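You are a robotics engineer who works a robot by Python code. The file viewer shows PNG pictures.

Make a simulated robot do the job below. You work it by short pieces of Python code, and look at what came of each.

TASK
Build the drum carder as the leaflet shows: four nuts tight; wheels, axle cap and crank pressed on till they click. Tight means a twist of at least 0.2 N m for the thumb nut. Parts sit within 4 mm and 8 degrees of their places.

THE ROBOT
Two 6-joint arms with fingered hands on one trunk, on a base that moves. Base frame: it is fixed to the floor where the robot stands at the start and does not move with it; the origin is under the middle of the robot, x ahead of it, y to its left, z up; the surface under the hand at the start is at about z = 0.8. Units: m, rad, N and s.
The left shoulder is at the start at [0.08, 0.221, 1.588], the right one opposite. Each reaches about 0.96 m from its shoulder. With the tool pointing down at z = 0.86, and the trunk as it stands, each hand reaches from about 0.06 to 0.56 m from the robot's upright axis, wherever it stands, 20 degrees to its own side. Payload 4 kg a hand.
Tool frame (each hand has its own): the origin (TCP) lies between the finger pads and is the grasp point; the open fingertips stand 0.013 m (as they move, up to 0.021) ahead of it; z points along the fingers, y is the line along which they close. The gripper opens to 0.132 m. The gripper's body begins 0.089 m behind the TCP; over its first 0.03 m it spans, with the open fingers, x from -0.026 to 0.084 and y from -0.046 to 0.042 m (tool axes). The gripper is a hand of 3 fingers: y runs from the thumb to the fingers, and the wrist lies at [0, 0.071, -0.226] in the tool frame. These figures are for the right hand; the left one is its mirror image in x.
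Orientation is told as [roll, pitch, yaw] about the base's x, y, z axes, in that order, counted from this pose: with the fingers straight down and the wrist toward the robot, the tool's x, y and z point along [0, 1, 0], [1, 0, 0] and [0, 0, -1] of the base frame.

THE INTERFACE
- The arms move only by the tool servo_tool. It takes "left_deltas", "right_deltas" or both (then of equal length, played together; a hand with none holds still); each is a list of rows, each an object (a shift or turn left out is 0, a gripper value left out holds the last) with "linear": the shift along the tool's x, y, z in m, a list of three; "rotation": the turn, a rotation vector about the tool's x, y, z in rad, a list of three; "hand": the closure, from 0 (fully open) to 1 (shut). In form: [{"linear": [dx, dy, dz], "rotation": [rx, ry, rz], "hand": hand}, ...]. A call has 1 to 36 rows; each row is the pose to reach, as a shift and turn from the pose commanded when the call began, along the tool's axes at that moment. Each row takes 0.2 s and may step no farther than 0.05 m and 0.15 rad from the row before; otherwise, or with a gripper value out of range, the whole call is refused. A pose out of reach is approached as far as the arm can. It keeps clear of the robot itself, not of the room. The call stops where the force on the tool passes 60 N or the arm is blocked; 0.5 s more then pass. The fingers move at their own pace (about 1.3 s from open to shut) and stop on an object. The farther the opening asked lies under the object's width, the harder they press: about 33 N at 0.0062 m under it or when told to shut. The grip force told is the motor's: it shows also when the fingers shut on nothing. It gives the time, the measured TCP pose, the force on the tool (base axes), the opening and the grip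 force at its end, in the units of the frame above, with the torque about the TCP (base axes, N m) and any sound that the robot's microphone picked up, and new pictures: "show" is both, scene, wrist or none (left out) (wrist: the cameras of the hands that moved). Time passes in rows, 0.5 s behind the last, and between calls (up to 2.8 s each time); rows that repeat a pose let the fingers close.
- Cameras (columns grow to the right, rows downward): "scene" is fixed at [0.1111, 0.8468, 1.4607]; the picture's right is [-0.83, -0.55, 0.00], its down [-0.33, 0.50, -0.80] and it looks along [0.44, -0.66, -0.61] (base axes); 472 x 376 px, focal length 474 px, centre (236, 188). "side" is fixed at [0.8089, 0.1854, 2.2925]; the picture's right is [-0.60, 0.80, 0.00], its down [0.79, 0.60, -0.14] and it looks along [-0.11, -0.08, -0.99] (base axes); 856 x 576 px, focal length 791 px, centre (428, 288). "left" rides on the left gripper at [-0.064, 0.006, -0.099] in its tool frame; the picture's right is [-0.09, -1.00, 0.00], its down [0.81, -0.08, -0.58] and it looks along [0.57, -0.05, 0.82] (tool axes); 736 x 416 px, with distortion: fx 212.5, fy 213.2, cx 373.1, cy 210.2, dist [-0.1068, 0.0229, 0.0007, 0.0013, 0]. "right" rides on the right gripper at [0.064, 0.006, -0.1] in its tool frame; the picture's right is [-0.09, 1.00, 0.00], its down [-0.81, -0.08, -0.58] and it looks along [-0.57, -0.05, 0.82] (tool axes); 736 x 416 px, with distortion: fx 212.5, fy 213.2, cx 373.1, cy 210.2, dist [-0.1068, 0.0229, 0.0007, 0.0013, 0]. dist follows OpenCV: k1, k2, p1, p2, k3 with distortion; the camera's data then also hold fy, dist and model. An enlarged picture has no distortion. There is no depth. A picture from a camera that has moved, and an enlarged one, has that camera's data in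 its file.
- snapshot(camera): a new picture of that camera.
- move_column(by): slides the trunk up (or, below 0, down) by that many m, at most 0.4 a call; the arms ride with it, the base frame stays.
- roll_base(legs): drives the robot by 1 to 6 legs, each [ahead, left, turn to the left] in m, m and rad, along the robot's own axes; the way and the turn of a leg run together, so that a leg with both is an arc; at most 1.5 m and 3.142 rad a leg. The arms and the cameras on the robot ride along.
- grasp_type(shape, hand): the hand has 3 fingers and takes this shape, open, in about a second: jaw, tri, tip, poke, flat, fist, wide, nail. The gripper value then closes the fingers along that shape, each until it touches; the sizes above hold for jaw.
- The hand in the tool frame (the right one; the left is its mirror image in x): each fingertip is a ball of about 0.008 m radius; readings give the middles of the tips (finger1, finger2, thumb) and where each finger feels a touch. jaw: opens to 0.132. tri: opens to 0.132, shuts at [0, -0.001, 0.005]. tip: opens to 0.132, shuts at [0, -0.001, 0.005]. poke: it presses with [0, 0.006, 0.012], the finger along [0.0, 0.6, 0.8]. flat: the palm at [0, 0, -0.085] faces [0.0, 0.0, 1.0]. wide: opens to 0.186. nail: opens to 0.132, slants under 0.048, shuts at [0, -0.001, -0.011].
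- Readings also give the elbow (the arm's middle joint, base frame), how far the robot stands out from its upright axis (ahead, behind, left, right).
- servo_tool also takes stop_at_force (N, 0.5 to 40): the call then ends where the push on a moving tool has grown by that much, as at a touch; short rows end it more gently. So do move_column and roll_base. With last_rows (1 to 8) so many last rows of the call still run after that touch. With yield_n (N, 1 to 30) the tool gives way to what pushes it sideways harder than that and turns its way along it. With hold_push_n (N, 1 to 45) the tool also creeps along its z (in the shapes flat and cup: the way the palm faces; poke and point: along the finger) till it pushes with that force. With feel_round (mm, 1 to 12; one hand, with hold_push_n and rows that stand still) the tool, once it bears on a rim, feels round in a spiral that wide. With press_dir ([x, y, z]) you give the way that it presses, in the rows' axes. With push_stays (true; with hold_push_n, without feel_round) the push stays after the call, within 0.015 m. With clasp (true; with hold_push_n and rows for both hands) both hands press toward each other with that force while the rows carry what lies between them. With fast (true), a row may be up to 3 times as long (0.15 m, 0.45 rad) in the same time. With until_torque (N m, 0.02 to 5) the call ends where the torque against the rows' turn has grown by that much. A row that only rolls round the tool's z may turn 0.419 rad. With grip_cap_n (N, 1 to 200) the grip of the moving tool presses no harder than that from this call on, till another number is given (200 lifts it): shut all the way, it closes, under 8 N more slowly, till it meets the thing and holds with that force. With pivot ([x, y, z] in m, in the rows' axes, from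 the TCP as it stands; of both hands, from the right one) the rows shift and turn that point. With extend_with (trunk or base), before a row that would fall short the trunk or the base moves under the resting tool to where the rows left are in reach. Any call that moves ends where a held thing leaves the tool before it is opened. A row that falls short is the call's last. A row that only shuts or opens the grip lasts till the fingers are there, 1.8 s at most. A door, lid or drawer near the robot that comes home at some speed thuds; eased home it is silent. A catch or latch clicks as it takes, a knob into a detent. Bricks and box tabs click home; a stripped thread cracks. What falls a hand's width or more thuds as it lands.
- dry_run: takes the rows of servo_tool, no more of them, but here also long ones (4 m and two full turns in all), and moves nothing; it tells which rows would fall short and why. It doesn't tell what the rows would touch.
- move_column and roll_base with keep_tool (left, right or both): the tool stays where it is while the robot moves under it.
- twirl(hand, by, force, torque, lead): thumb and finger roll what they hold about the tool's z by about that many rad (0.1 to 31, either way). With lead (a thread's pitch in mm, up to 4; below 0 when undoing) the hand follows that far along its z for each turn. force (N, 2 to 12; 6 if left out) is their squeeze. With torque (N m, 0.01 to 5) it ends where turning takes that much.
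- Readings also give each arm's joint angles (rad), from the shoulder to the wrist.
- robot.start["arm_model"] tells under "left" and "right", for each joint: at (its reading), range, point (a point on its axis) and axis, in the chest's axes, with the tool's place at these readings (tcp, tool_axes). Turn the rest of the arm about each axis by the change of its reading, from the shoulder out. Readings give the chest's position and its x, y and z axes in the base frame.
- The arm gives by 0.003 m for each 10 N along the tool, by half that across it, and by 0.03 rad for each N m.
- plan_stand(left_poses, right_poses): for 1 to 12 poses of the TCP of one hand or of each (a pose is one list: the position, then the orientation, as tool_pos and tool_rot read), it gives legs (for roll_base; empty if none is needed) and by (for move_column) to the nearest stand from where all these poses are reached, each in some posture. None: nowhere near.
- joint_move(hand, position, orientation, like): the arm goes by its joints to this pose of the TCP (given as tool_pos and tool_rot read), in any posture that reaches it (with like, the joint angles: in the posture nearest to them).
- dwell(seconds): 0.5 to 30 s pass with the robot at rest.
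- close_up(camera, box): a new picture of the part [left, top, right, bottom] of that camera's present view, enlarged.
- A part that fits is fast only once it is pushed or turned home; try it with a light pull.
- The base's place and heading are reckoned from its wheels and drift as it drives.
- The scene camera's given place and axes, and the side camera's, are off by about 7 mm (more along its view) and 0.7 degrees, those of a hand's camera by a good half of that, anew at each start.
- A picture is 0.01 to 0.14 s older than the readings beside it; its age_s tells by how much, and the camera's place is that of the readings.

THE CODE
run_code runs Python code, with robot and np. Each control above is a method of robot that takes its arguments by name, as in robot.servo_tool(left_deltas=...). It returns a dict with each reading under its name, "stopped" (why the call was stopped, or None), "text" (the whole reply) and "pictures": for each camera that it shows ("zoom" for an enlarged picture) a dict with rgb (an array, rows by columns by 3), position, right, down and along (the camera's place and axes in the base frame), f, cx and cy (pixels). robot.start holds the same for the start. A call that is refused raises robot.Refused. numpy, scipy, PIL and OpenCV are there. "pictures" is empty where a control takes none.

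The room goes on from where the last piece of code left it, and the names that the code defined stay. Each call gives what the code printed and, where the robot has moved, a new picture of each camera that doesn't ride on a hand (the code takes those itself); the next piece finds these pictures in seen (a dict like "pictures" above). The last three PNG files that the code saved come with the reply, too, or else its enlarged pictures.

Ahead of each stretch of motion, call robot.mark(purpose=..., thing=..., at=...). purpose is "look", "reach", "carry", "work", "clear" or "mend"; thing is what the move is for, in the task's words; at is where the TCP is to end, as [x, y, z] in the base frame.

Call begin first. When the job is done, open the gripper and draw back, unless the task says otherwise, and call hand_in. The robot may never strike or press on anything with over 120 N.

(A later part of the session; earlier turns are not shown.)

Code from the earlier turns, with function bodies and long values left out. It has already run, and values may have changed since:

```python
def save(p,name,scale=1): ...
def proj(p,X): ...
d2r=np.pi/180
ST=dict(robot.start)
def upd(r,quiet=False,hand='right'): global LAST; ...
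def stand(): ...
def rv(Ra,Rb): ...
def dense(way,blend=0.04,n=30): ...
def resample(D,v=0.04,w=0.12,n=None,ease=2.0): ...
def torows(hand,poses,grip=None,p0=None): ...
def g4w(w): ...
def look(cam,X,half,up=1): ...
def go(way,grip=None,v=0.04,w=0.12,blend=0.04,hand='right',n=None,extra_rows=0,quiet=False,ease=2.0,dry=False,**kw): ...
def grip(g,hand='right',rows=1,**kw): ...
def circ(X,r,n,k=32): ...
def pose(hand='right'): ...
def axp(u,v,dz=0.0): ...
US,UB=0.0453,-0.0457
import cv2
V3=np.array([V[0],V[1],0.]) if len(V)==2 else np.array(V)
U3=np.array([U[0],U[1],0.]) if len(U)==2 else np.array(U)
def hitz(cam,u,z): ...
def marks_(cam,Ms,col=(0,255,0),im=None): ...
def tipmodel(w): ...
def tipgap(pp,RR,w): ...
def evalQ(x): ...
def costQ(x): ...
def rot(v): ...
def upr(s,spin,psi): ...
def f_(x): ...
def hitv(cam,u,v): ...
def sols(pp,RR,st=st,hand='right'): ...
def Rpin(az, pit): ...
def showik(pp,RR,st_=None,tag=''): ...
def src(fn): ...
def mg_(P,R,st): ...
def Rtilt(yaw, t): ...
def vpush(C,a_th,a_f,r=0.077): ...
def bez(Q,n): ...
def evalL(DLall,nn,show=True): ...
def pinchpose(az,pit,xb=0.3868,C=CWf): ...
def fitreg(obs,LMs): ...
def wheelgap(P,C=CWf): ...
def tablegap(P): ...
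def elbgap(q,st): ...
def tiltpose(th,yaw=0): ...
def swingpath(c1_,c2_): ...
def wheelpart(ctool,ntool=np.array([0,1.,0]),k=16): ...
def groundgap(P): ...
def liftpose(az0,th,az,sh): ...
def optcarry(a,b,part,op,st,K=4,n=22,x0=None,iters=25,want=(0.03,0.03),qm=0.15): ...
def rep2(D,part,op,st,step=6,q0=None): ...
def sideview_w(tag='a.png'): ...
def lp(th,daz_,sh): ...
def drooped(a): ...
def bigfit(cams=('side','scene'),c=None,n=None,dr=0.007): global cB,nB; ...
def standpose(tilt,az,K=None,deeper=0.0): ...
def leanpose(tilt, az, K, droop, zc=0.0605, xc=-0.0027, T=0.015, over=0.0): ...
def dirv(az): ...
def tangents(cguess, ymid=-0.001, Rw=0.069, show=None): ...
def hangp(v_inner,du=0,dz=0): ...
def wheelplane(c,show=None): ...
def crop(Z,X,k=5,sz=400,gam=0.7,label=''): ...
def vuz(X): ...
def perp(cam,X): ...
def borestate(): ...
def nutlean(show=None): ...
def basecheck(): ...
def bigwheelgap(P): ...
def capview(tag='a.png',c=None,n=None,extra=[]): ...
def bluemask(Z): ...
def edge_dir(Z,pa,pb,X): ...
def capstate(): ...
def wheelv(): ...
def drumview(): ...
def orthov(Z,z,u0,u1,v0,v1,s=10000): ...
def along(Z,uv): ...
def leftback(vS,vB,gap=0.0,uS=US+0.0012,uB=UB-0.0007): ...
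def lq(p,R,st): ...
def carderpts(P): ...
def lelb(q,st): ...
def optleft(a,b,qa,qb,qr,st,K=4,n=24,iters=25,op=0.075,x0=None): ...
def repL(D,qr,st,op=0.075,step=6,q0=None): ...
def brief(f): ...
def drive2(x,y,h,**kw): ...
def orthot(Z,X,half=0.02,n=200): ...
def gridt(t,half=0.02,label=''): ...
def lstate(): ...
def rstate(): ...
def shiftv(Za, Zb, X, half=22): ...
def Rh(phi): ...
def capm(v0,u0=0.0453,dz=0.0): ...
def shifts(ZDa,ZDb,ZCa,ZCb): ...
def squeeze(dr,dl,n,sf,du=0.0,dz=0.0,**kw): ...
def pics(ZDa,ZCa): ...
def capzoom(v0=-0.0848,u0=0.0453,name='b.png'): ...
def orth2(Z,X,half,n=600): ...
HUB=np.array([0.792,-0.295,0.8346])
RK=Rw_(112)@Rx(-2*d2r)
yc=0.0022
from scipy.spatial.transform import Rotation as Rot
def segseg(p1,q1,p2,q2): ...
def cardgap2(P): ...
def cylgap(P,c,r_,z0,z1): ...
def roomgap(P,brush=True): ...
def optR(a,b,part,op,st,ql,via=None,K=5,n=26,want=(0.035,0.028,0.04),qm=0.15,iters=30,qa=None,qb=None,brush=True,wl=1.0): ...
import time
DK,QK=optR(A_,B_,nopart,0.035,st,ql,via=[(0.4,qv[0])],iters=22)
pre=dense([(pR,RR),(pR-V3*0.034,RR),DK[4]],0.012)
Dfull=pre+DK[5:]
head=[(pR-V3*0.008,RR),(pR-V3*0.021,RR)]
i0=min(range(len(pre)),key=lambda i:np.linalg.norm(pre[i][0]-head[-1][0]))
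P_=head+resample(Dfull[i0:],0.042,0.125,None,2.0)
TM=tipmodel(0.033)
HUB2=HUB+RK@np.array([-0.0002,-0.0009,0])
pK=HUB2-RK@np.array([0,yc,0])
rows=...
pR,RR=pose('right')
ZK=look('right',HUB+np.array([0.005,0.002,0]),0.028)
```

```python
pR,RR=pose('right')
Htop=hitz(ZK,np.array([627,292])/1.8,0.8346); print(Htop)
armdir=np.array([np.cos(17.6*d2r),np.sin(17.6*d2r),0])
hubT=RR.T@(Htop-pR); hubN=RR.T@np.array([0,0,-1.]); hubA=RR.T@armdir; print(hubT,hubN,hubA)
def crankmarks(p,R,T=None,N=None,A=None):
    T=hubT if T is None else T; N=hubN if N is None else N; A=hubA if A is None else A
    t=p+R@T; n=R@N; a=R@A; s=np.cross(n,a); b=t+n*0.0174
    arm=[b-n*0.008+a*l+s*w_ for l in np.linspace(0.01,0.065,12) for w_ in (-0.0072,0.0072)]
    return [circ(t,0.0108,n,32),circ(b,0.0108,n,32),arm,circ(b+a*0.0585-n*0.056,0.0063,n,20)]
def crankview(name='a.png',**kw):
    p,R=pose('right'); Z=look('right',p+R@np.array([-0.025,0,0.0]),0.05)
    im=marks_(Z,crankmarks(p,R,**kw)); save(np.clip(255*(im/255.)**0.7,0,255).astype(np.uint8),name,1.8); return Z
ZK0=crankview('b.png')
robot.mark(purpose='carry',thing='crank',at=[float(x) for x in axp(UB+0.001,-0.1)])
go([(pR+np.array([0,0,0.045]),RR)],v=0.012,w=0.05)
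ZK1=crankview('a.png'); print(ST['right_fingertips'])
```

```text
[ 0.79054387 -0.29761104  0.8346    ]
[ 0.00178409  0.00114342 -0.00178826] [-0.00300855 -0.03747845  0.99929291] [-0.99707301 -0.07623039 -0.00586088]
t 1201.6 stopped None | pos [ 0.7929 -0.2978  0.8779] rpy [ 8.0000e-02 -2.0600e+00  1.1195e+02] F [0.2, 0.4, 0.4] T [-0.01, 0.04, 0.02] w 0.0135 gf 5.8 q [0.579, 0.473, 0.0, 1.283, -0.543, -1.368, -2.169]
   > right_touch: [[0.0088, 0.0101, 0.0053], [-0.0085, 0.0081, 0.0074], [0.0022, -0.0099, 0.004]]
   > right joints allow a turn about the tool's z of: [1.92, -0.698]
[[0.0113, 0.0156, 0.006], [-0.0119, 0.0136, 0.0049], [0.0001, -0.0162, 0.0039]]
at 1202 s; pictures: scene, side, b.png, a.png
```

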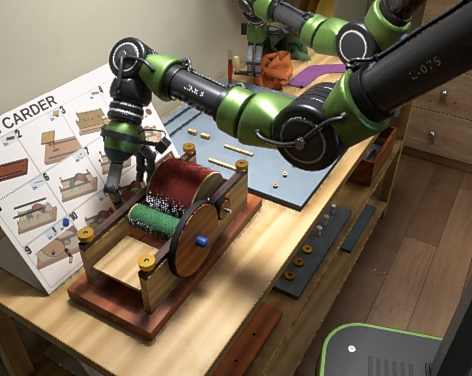

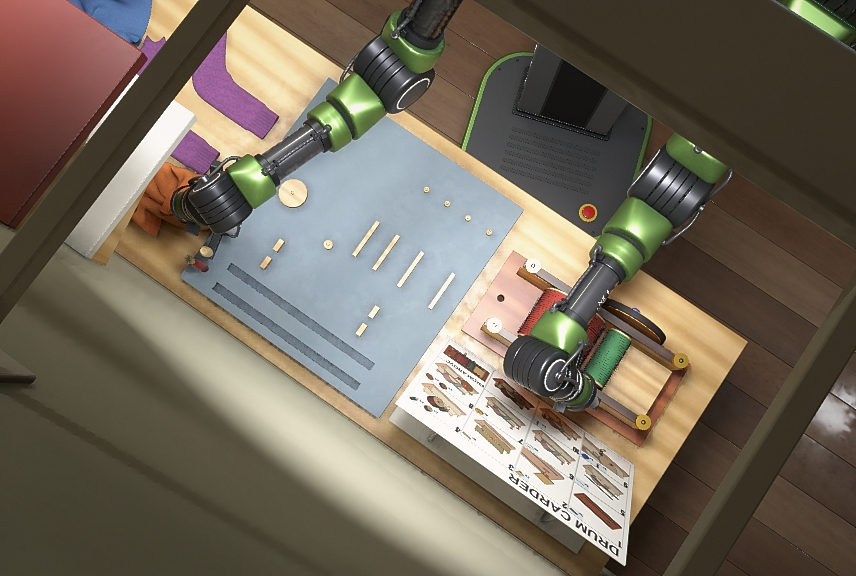

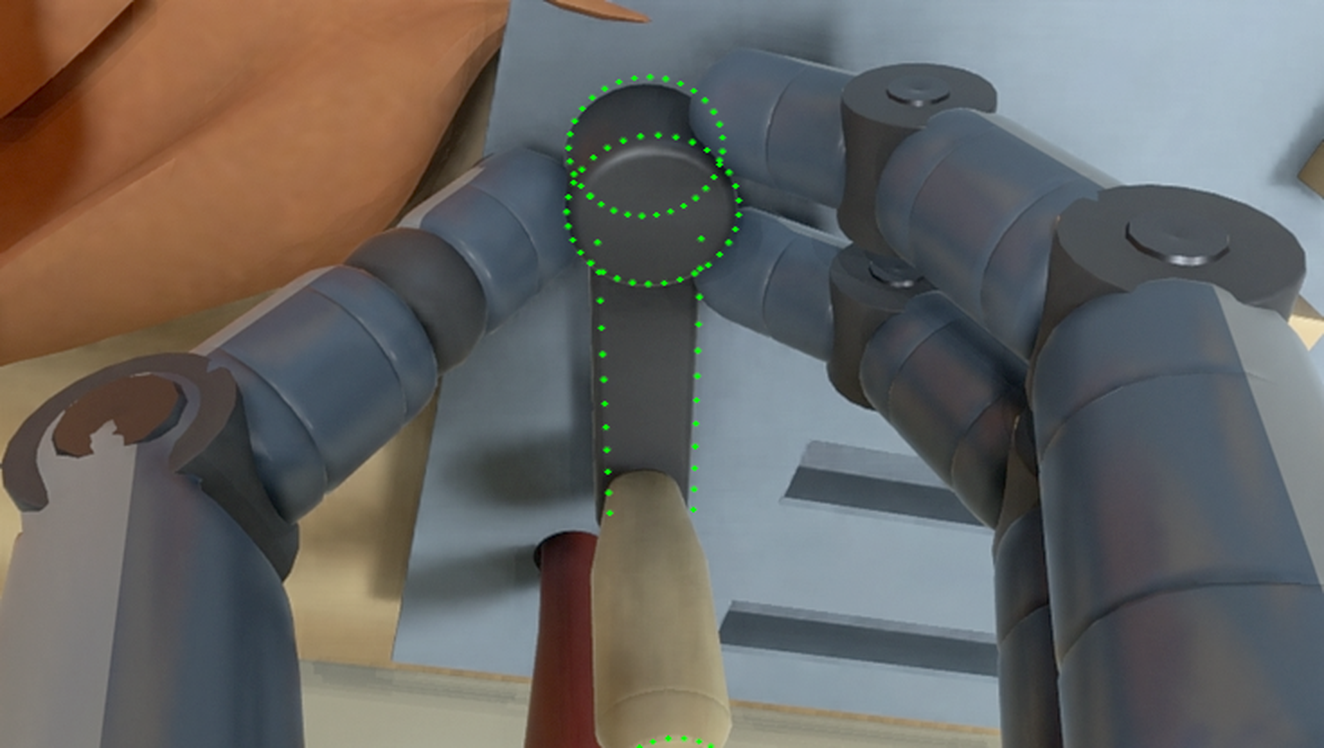

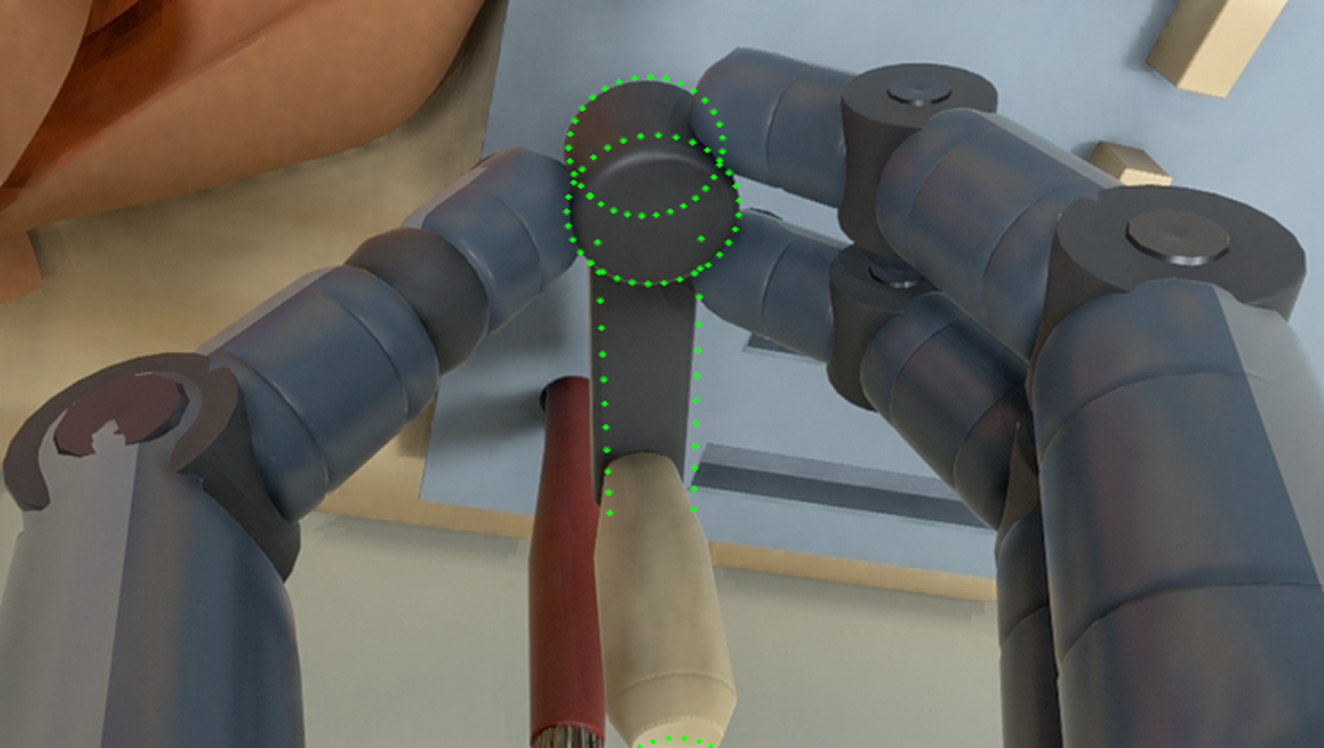

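```python
ZK2=crankview('a.png')
# track patches between the on-mat picture and now
def patchshift(Za,Zb,u,half=14,rng=25):
    A=cv2.cvtColor(Za['rgb'],cv2.COLOR_RGB2GRAY); B=cv2.cvtColor(Zb['rgb'],cv2.COLOR_RGB2GRAY)
    x,y=int(u[0]),int(u[1]); T=A[y-half:y+half,x-half:x+half]
    y0=max(0,y-half-rng); x0=max(0,x-half-rng)
    S_=B[y0:y+half+rng,x0:x+half+rng]; r=cv2.matchTemplate(S_,T,cv2.TM_CCOEFF_NORMED); _,c,_,l=cv2.minMaxLoc(r)
    return np.array([x0+l[0]+half-x,y0+l[1]+half-y]),round(c,2)
for nm,u in (('hub hl',(648,150)),('handle base',(640,475)),('ring',(660,692))):
    print(nm,patchshift(ZK0,ZK1,np.array(u)/1.8),patchshift(ZK1,ZK2,np.array(u)/1.8))
for th in (0,3,4,5,6):
    Rr=Rot.from_rotvec([0,th*d2r,0]).as_matrix(); piv=np.array([0.0,0,0.005])
    pts=[hubT+hubN*(0.0174-0.008)+hubA*(0.0585-0.007), hubT+hubN*(0.0174-0.05)+hubA*(0.0585-0.009), hubT-hubA*0.0095]
    p,R=pose('right'); print(th,[(proj(ZK2,p+R@(piv+Rr@(x-piv)))*1.8).round(0) for x in pts],(Rr@hubN).round(3))
```

```text
hub hl (array([3, 2]), 0.93) (array([0, 0]), 1.0)
handle base (array([ -2, -10]), 0.95) (array([0, 0]), 1.0)
ring (array([ 5, -9]), 0.94) (array([0, 0]), 1.0)
0 [array([651., 454.]), array([669., 681.]), array([652., 144.])] [-0.003 -0.037  0.999]
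3 [array([650., 442.]), array([670., 672.]), array([653., 149.])] [ 0.049 -0.037  0.998]
4 [array([650., 438.]), array([670., 669.]), array([653., 151.])] [ 0.067 -0.037  0.997]
5 [array([650., 434.]), array([670., 666.]), array([653., 153.])] [ 0.084 -0.037  0.996]
6 [array([650., 430.]), array([670., 662.]), array([653., 154.])] [ 0.101 -0.037  0.994]
at 1202 s; pictures: a.png
```

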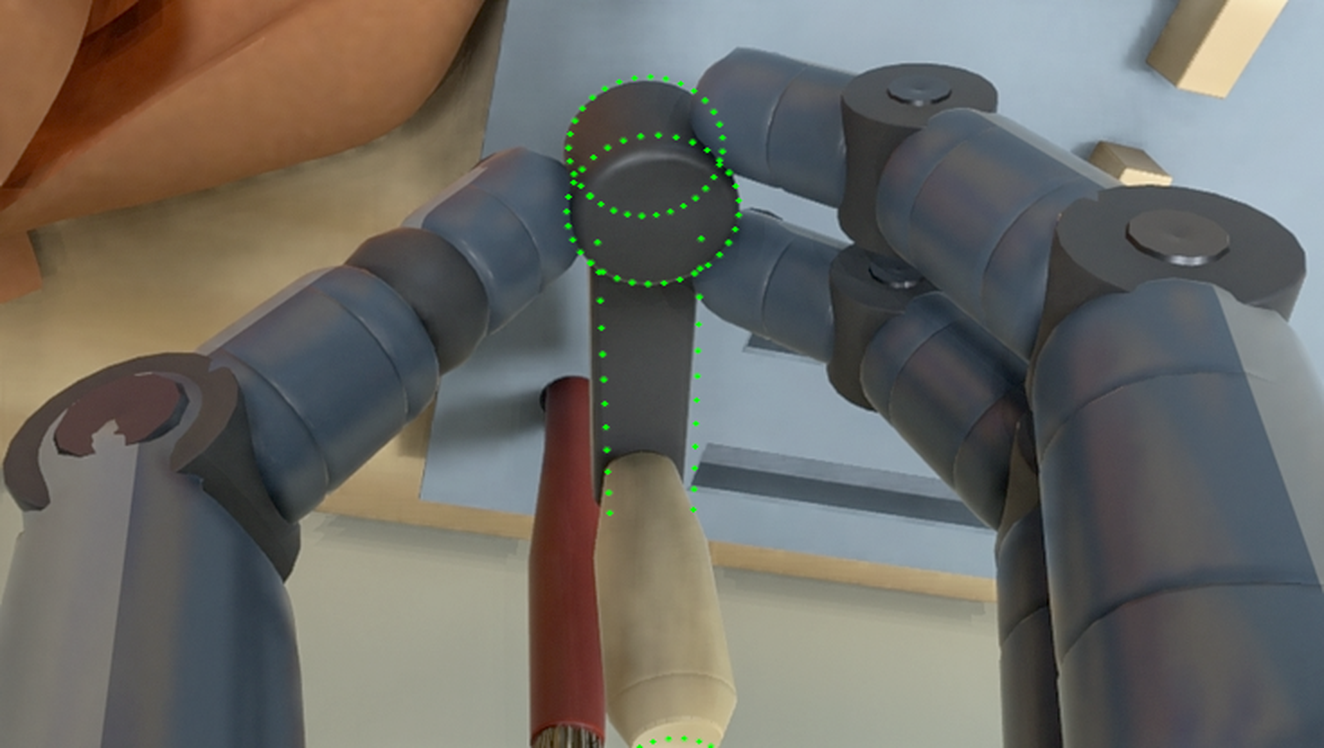

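```python
piv=np.array([0.0,0,0.005]); Rr=Rot.from_rotvec([2.4*d2r,4.7*d2r,0.8*d2r]).as_matrix()
hubT1=piv+Rr@(hubT-piv); hubN1=Rr@hubN; hubA1=Rr@hubA; print(hubT1,hubN1,hubA1)
ZK2=crankview('a.png',T=hubT1,N=hubN1,A=hubA1)
def crankpose(vface,roll=0.0,T=None,N=None,A=None,u=UB,dz=0.0):
    T=hubT1 if T is None else T; N=hubN1 if N is None else N; A=hubA1 if A is None else A
    A=A-N*(A@N); A=A/np.linalg.norm(A)
    Aw=Rot.from_rotvec(V3*roll*d2r).as_matrix()@np.array([0,0,-1.])
    R=np.stack([V3,Aw,np.cross(V3,Aw)],1)@np.stack([N,A,np.cross(N,A)],1).T
    return axp(u,vface,dz)-R@(T+N*0.0174),R
for roll in (-3,0,3,6):
    for vf in (-0.112,-0.085):
        p_,R_=crankpose(vf,roll); print(roll,vf,vuz(p_).round(4),R_[:,2].round(3),end=' '); showik(p_,R_)
```

```text
[ 0.00120592  0.00145029 -0.00185662] [ 0.07960603 -0.07871496  0.99371366] [-0.99317348 -0.09152776  0.07231258]
-3 -0.112 [-0.1275 -0.0446  0.8978] [ 0.998 -0.017 -0.068]  [([-1.24, -0.05, 1.43, -1.53, -0.91, -3.08], -0.08)]
-3 -0.085 [-0.1005 -0.0446  0.8978] [ 0.998 -0.017 -0.068]  [([-1.17, -0.04, 1.42, -1.54, -0.84, -3.09], -0.09)]
0 -0.112 [-0.1275 -0.0445  0.8978] [ 0.997 -0.014 -0.072]  [([-1.24, -0.05, 1.42, -1.58, -0.91, -3.01], -0.01)]
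0 -0.085 [-0.1005 -0.0445  0.8978] [ 0.997 -0.014 -0.072]  [([-1.17, -0.04, 1.42, -1.59, -0.83, -3.01], -0.0)]
3 -0.112 [-0.1275 -0.0444  0.8979] [ 0.997 -0.01  -0.077]  [([-1.24, -0.05, 1.42, -1.62, -0.91, -2.93], 0.07)]
3 -0.085 [-0.1005 -0.0444  0.8979] [ 0.997 -0.01  -0.077]  [([-1.16, -0.04, 1.41, -1.64, -0.84, -2.93], 0.08)]
6 -0.112 [-0.1275 -0.0444  0.898 ] [ 0.997 -0.006 -0.081]  [([-1.24, -0.05, 1.41, -1.67, -0.92, -2.86], 0.15)]
6 -0.085 [-0.1005 -0.0444  0.898 ] [ 0.997 -0.006 -0.081]  [([-1.16, -0.04, 1.4, -1.69, -0.84, -2.84], 0.16)]
at 1202 s; pictures: a.png
```

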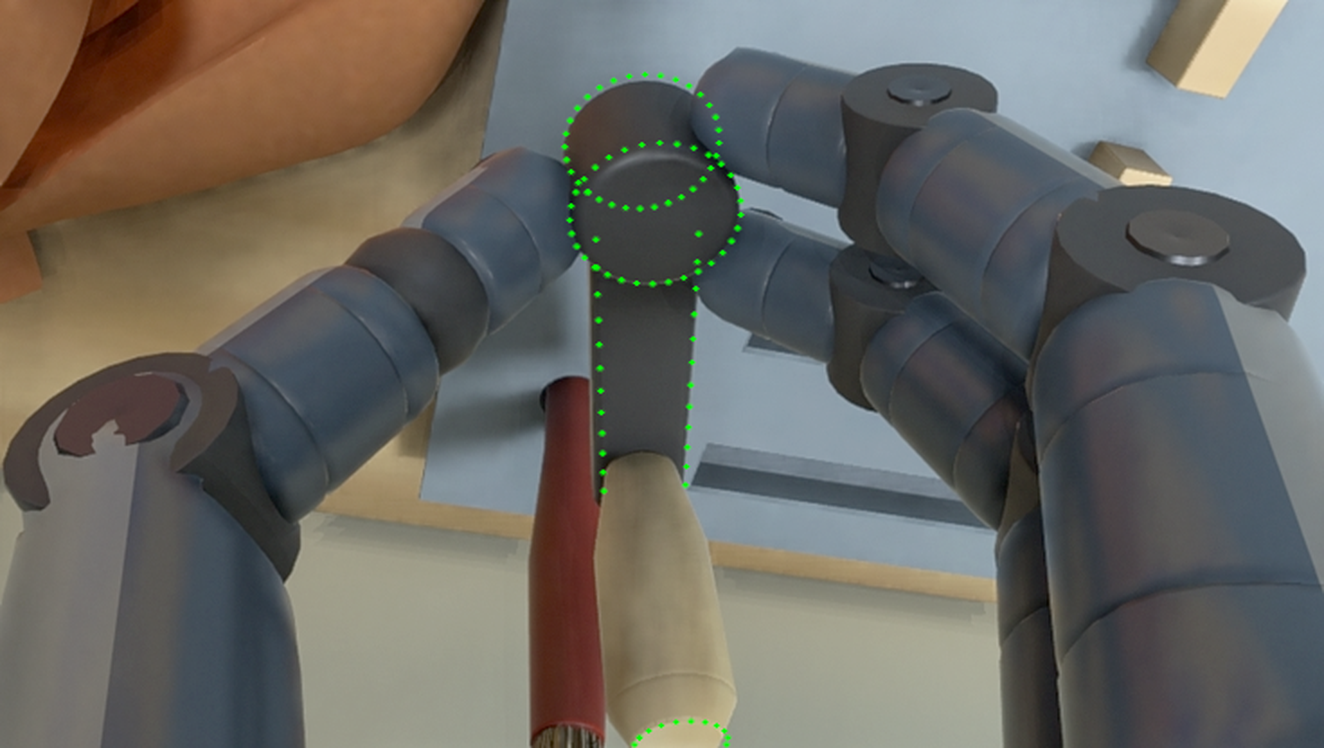

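```python
def crankcloud(T,N,A):
    S_=np.cross(N,A); b=T+N*0.0174
    pts=[b+A*l+S_*w_-N*h for l in (-0.011,0.02,0.045,0.068) for w_ in (-0.008,0.008) for h in (0,0.008)]
    pts+=[b+A*(0.0585+da)+S_*ds-N*h for h in (0.035,0.056) for da,ds in ((0.009,0),(-0.009,0),(0,0.009),(0,-0.009))]
    return np.array(pts)
CC=crankcloud(hubT1,hubN1,hubA1)
pR,RR=pose('right'); st=stand(); ql=np.array(ST['left_joint angles'])
a_=(pR+np.array([-0.01,0.012,0.018]),RR); b_=crankpose(-0.125,5.0,u=UB-0.004,dz=0.004)
t0=time.time()
DC,QC=optR(a_,b_,CC,0.014,st,ql,via=[(0.35,QK[50]),(0.65,QK[30]+np.array([0,0,0,0,0.1,0,-0.2]))],iters=16,K=4,n=22,want=(0.03,0.028,0.04),qm=0.15); print(time.time()-t0)
```

```text
cost 2.257
0 [ 0.783 -0.286  0.896] z [-0.01  0.03 -1.  ] room,card,left,arm,elb,qm [0.024 0.419 0.289 0.119 0.291 0.581] [ 0.58  0.44  1.37 -0.54 -1.43 -2.19]
6 [ 0.751 -0.238  0.898] z [-0.05 -0.15 -0.99] room,card,left,arm,elb,qm [0.052 0.358 0.27  0.145 0.249 0.548] [ 0.42  0.32  1.52 -0.72 -1.46 -2.24]
12 [ 0.717 -0.191  0.9  ] z [-0.05 -0.32 -0.94] room,card,left,arm,elb,qm [0.047 0.303 0.213 0.166 0.205 0.532] [ 0.25  0.21  1.63 -0.89 -1.48 -2.27]
18 [ 0.682 -0.145  0.902] z [-0.   -0.48 -0.88] room,card,left,arm,elb,qm [0.033 0.244 0.15  0.159 0.162 0.528] [ 0.07  0.1   1.71 -1.05 -1.48 -2.29]
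24 [ 0.647 -0.1    0.906] z [ 0.1 -0.6 -0.8] room,card,left,arm,elb,qm [0.03  0.186 0.114 0.103 0.124 0.532] [-0.13 -0.    1.77 -1.19 -1.47 -2.3 ]
30 [ 0.611 -0.054  0.91 ] z [ 0.24 -0.66 -0.71] room,card,left,arm,elb,qm [0.031 0.13  0.079 0.056 0.096 0.539] [-0.35 -0.1   1.81 -1.32 -1.47 -2.31]
36 [ 0.575 -0.009  0.915] z [ 0.42 -0.67 -0.62] room,card,left,arm,elb,qm [0.032 0.08  0.057 0.058 0.088 0.549] [-0.57 -0.18  1.84 -1.42 -1.46 -2.31]
42 [0.541 0.032 0.919] z [ 0.59 -0.61 -0.53] room,card,left,arm,elb,qm [0.046 0.05  0.039 0.102 0.097 0.567] [-0.79 -0.25  1.84 -1.51 -1.44 -2.33]
48 [0.509 0.071 0.92 ] z [ 0.73 -0.52 -0.44] room,card,left,arm,elb,qm [0.04  0.052 0.051 0.131 0.112 0.596] [-0.98 -0.28  1.83 -1.57 -1.41 -2.37]
54 [0.483 0.109 0.918] z [ 0.83 -0.42 -0.36] room,card,left,arm,elb,qm [0.041 0.025 0.07  0.138 0.122 0.563] [-1.13 -0.29  1.78 -1.6  -1.37 -2.44]
60 [0.463 0.15  0.913] z [ 0.9  -0.33 -0.29] room,card,left,arm,elb,qm [0.048 0.028 0.084 0.144 0.121 0.457] [-1.22 -0.26  1.71 -1.61 -1.3  -2.54]
66 [0.449 0.194 0.908] z [ 0.95 -0.24 -0.22] room,card,left,arm,elb,qm [0.041 0.035 0.061 0.146 0.112 0.334] [-1.28 -0.2   1.63 -1.61 -1.21 -2.67]
72 [0.44  0.241 0.905] z [ 0.98 -0.14 -0.15] room,card,left,arm,elb,qm [0.037 0.037 0.043 0.144 0.101 0.214] [-1.29 -0.14  1.54 -1.61 -1.11 -2.79]
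78 [0.436 0.289 0.902] z [ 1.   -0.03 -0.09] room,card,left,arm,elb,qm [0.035 0.025 0.04  0.137 0.093 0.114] [-1.28 -0.07  1.45 -1.63 -0.97 -2.89]
79 [0.435 0.297 0.902] z [ 1.   -0.01 -0.08] room,card,left,arm,elb,qm [0.035 0.026 0.041 0.135 0.092 0.101] [-1.28 -0.06  1.44 -1.63 -0.95 -2.9 ]
50.04238152503967
at 1202 s; pictures: none, as the robot has not moved
```

```python
pP,RP_=crankpose(-0.111,4.5)
head=dense([(pR,RR),DC[2]],0.005)
tail=dense([DC[-3],DC[-1],(pP,RP_)],0.008)
Dfull=head+DC[3:-3]+tail
P_=resample(Dfull,0.032,0.1,None,3.0); print(len(P_))
rows=torows('right',P_); print(robot.dry_run(right_deltas=rows)['text'][:200])
assert len(rows)<=36
upd(robot.servo_tool(right_deltas=rows)); rstate(); lstate(); print(ST['right_fingertips'])
ZK3=crankview('a.png',T=hubT1,N=hubN1,A=hubA1)
pR,RR=pose('right'); print('err',((pR-pP)*1e3).round(1),rv(RR,RP_).round(3))
Zs=look('scene',axp(UB,-0.115,-0.025),0.055)
save(marks_(Zs,crankmarks(pR,RR,hubT1,hubN1,hubA1)+[circ(axp(UB,-0.095),0.004,V3,12)]),'b.png',2.5)
```

```text
34
every row is in reach
right fingertips at the last pose, as now bent (base frame): [[0.459, 0.28, 0.905], [0.457, 0.281, 0.881], [0.457, 0.311, 0.893]]
t 1209.4 stopped None | pos [0.448  0.3019 0.8927] rpy [ 85.72  -0.73 -90.43] F [-0.5, 0.5, -0.1] T [0.01, -0.03, 0.02] w 0.0139 gf 5.9 q [-1.246, -0.031, 0.0, 1.379, -1.665, -0.915, -2.869]
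   > right_touch: [[0.0084, 0.0109, 0.0049], [-0.0092, 0.0076, 0.0058], [0.0018, -0.0088, 0.004]]
   > right joints allow a turn about the tool's z of: [1.745, 0.0]
  R tcp [-0.1276 -0.0446  0.8927] F(v,u,z) [-0.5  0.5 -0.1] T [ 0.01 -0.03  0.02] w 0.0139 [[0.0084, 0.0109, 0.0049], [-0.0092, 0.0076, 0.0058], [0.0018, -0.0088, 0.004]]
  L thumb [0.0856 0.0459 0.9004] finger [ 0.0878 -0.0469  0.8987] F(v,u,z) [ 0.3 -1.2 -0.7] T(v,u,z) [ 0.01 -0.    0.  ] 
[[0.0132, 0.0151, 0.0059], [-0.0119, 0.0136, 0.0049], [0.0001, -0.0162, 0.0039]]
err [-1.  -0.2 -5.3] [ 0.001 -0.004 -0.001]
at 1209 s; pictures: scene, side, a.png, b.png
```

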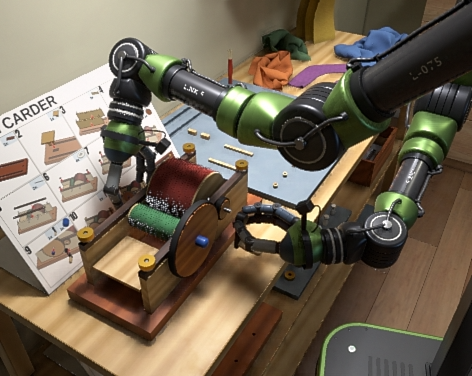

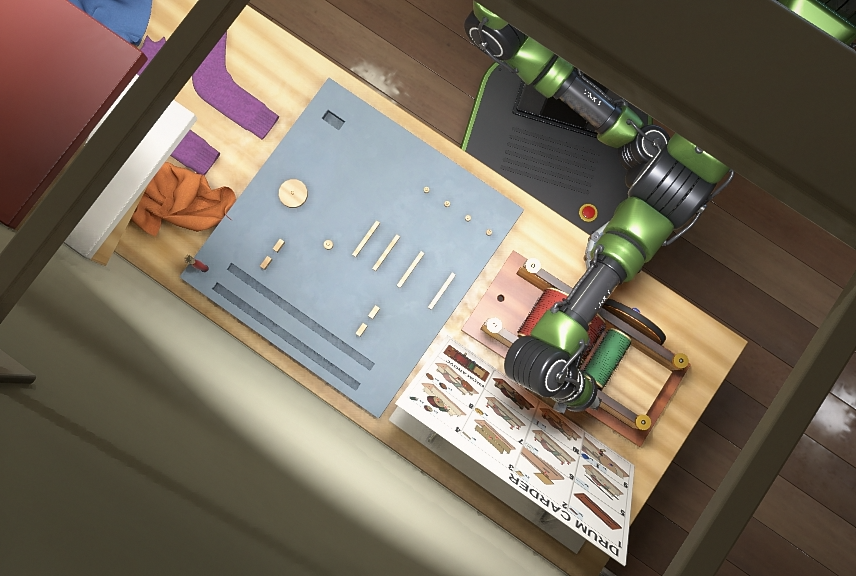

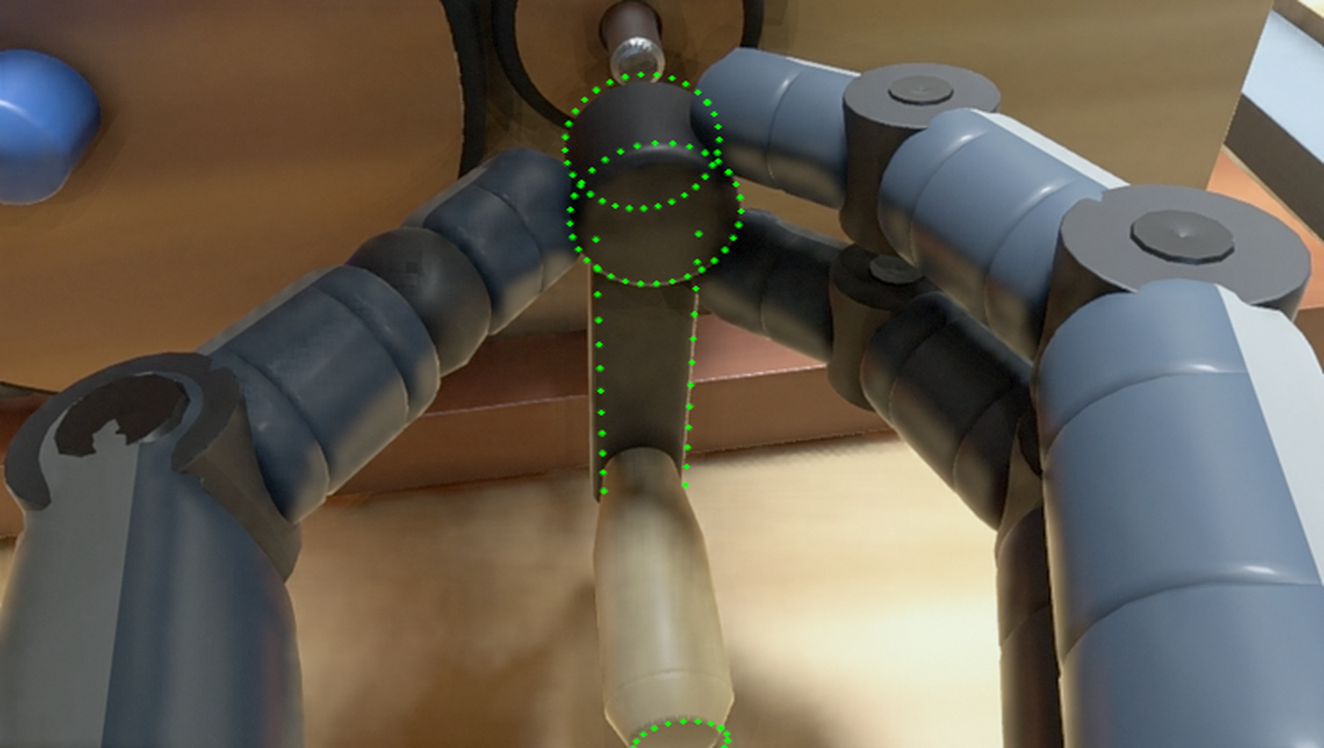

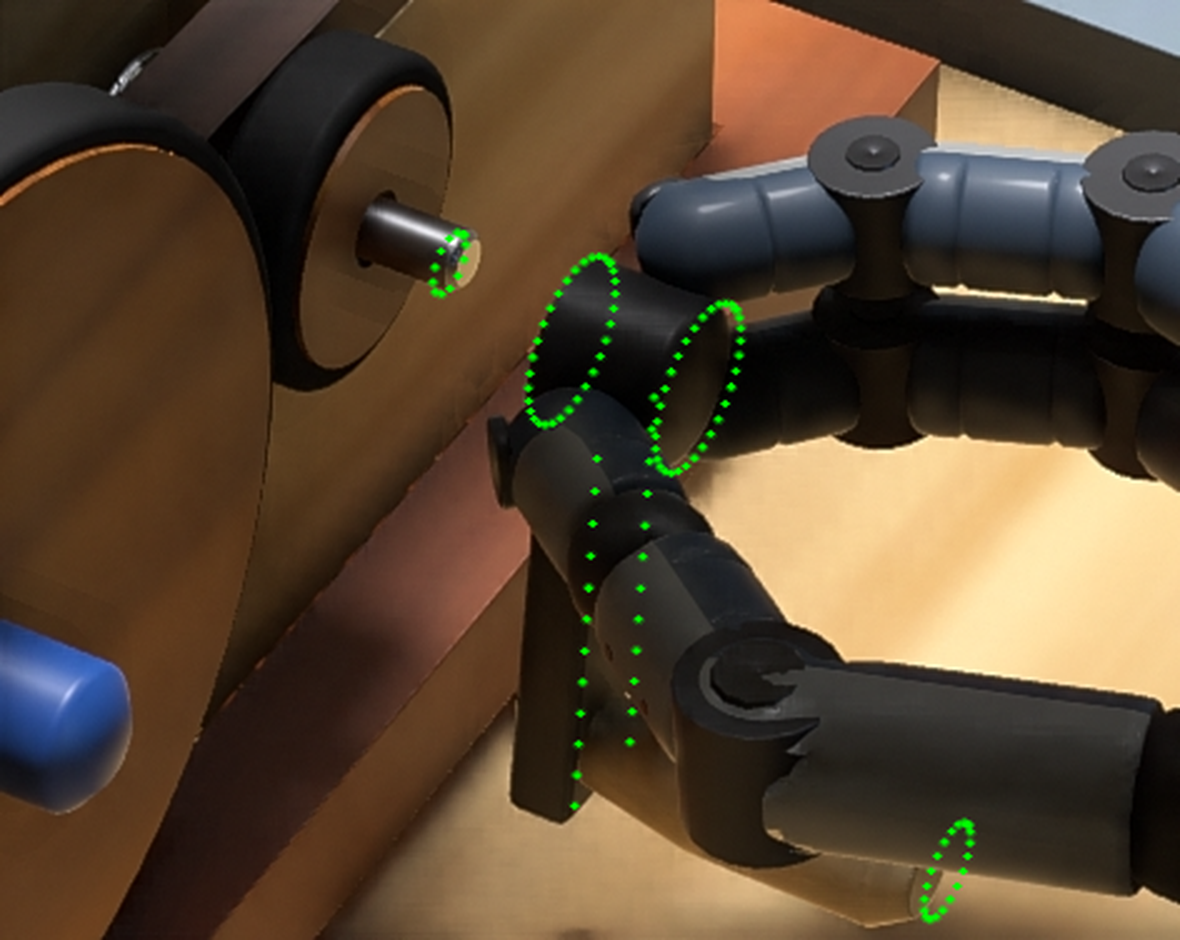

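```python
Rr=Rot.from_rotvec([1.9*d2r,6.0*d2r,0.8*d2r]).as_matrix()
hubT1=piv+Rr@(hubT-piv); hubN1=Rr@hubN; hubA1=Rr@hubA; print(hubT1,hubN1,hubA1)
XS_=axp(UB,-0.0965)
Zs1=look('scene',axp(UB,-0.108),0.02); Zr1=look('right',axp(UB,-0.108),0.024); Zs2=look('scene',axp(UB,-0.135,-0.062),0.028)
ms=crankmarks(pR,RR,hubT1,hubN1,hubA1)+[circ(axp(UB,-0.0965),0.004,V3,12),circ(axp(UB,-0.083),0.004,V3,12)]
g_=lambda im:np.clip(255*(im/255.)**0.5,0,255).astype(np.uint8)
def bright(Z,g=0.5):
    Z=dict(Z); Z['rgb']=np.clip(255*(Z['rgb']/255.)**g,0,255).astype(np.uint8); return Z
save(marks_(bright(Zs1),ms),'a.png',2.6); save(marks_(bright(Zr1,0.6),ms),'b.png',1.8); save(marks_(bright(Zs2),ms),'c.png',2.6)
```

```text
[ 0.00104921  0.00139032 -0.00189471] [ 0.10212855 -0.06984167  0.99231643] [-0.99119831 -0.09161422  0.09556544]
at 1209 s; pictures: a.png, b.png, c.png
```

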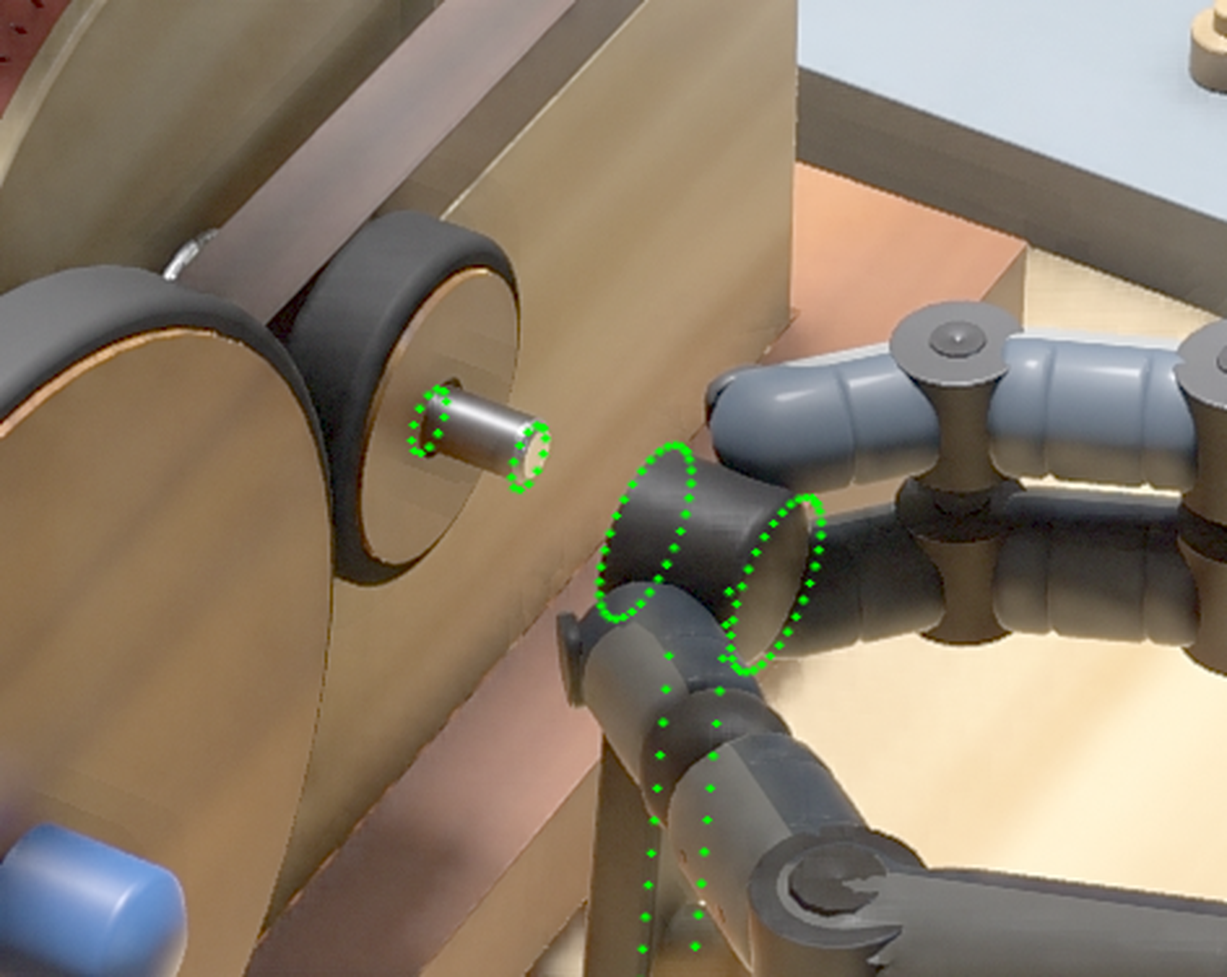

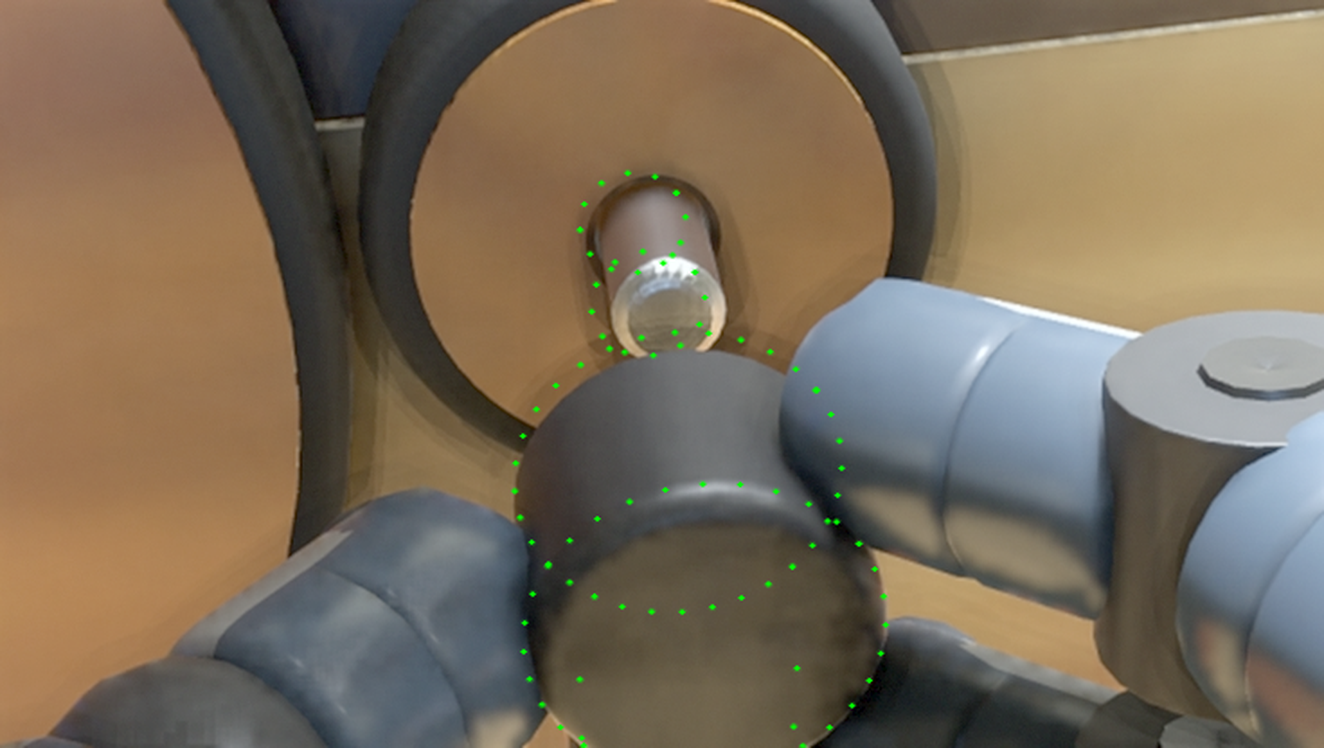

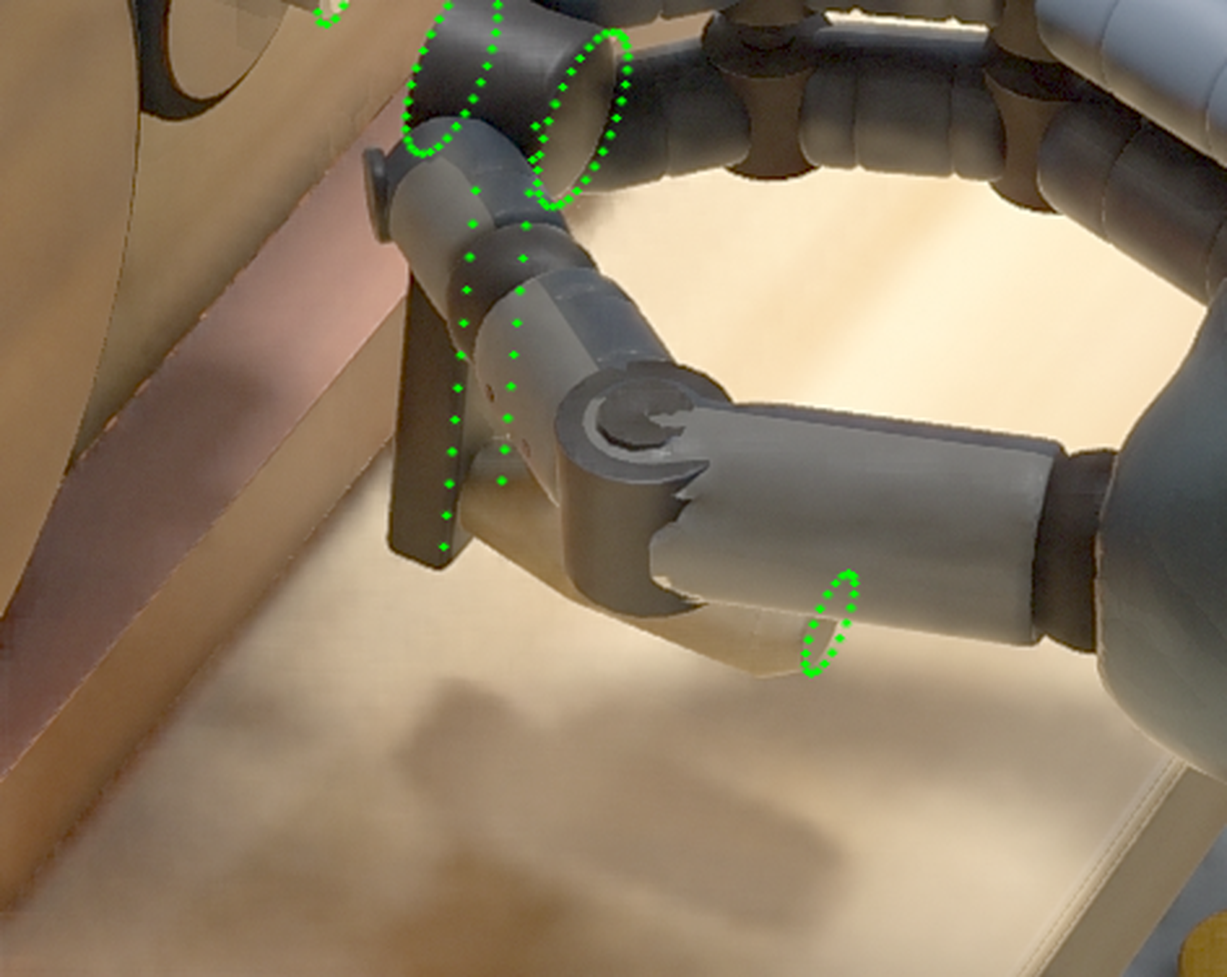

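```python
uB_=-0.0471
pP,RP_=crankpose(-0.1,5.0,u=uB_); showik(pP,RP_)
pB2,RB2,wB2,yB2=leftback(0.0775,0.0743,0.002,uB=-0.0468); print(pB2,yB2)
pL,RL=pose('left'); pR,RR=pose('right')
def lerp(a,b,s): return (a[0]+(b[0]-a[0])*s, a[1]@Rot.from_rotvec(rv(a[1],b[1])*s).as_matrix())
ss=[0.2,0.5,0.8,0.95,1,1]
rr=torows('right',[(lerp((pR,RR),(pP,RP_),s)[0]+np.array([0,0,0.002*np.sin(np.pi*s)]),lerp((pR,RR),(pP,RP_),s)[1]) for s in ss])
ll=torows('left',[lerp((pL,RL),(pB2+np.array([0,0,-0.0003]),RB2),s) for s in ss])
upd(robot.servo_tool(right_deltas=rr,left_deltas=ll,stop_at_force=3)); rstate(); lstate()
def crankstate():
    p,R=pose('right'); n=R@hubN1
    print('  hub face',vuz(p+R@(hubT1+hubN1*0.0174)).round(4),'tilt u,z deg',np.round(np.degrees([n@U3,n[2]]),1))
crankstate()
def crankzoom():
    p,R=pose('right')
    Zs1=look('scene',axp(UB,-0.1),0.02); Zr1=look('right',axp(UB,-0.098),0.024)
    ms=crankmarks(p,R,hubT1,hubN1,hubA1)+[circ(axp(uB_,-0.0965),0.004,V3,12),circ(axp(uB_,-0.083),0.004,V3,12)]
    a=marks_(bright(crop(Zs1,axp(UB,-0.1),3,640,1.0)),ms); b=marks_(bright(crop(Zr1,axp(UB,-0.098),1.6,640,1.0),0.6),ms)
    save(np.hstack([a,b]),'a.png',1.2); return Zs1,Zr1
ZS_a,ZR_a=crankzoom()
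```

```text
[([-1.2, -0.06, 1.43, -1.63, -0.86, -2.89], 0.11)]
[0.6636764  0.36213837 0.9038    ] -80.4563228016052
t 1210.9 stopped None | pos [0.4603 0.3003 0.8974] rpy [ 84.17  -0.63 -89.81] F [-0.1, 0.2, -0.3] T [0.01, 0.0, -0.01] w 0.0139 gf 6.2 q [-1.206, -0.051, 0.0, 1.435, -1.623, -0.859, -2.909]
   > right_touch: [[0.0083, 0.0099, 0.0051], [-0.0095, 0.0079, 0.006], [0.0018, -0.0098, 0.0046]]
   > left joints allow a turn about the tool's z of: [1.396, -0.524]
   > right joints allow a turn about the tool's z of: [1.745, 0.0]
  R tcp [-0.1154 -0.047   0.8974] F(v,u,z) [-0.1  0.2 -0.3] T [ 0.01 -0.   -0.01] w 0.0139 [[0.0083, 0.0099, 0.0051], [-0.0095, 0.0079, 0.006], [0.0018, -0.0098, 0.0046]]
  L thumb [0.0869 0.0466 0.8995] finger [ 0.0839 -0.0462  0.898 ] F(v,u,z) [ 0.1 -0.1  0.8] T(v,u,z) [-0.   -0.01 -0.01] 
  hub face [-0.0998 -0.0482  0.8986] tilt u,z deg [0.1 0. ]
at 1211 s; pictures: scene, side, a.png
```

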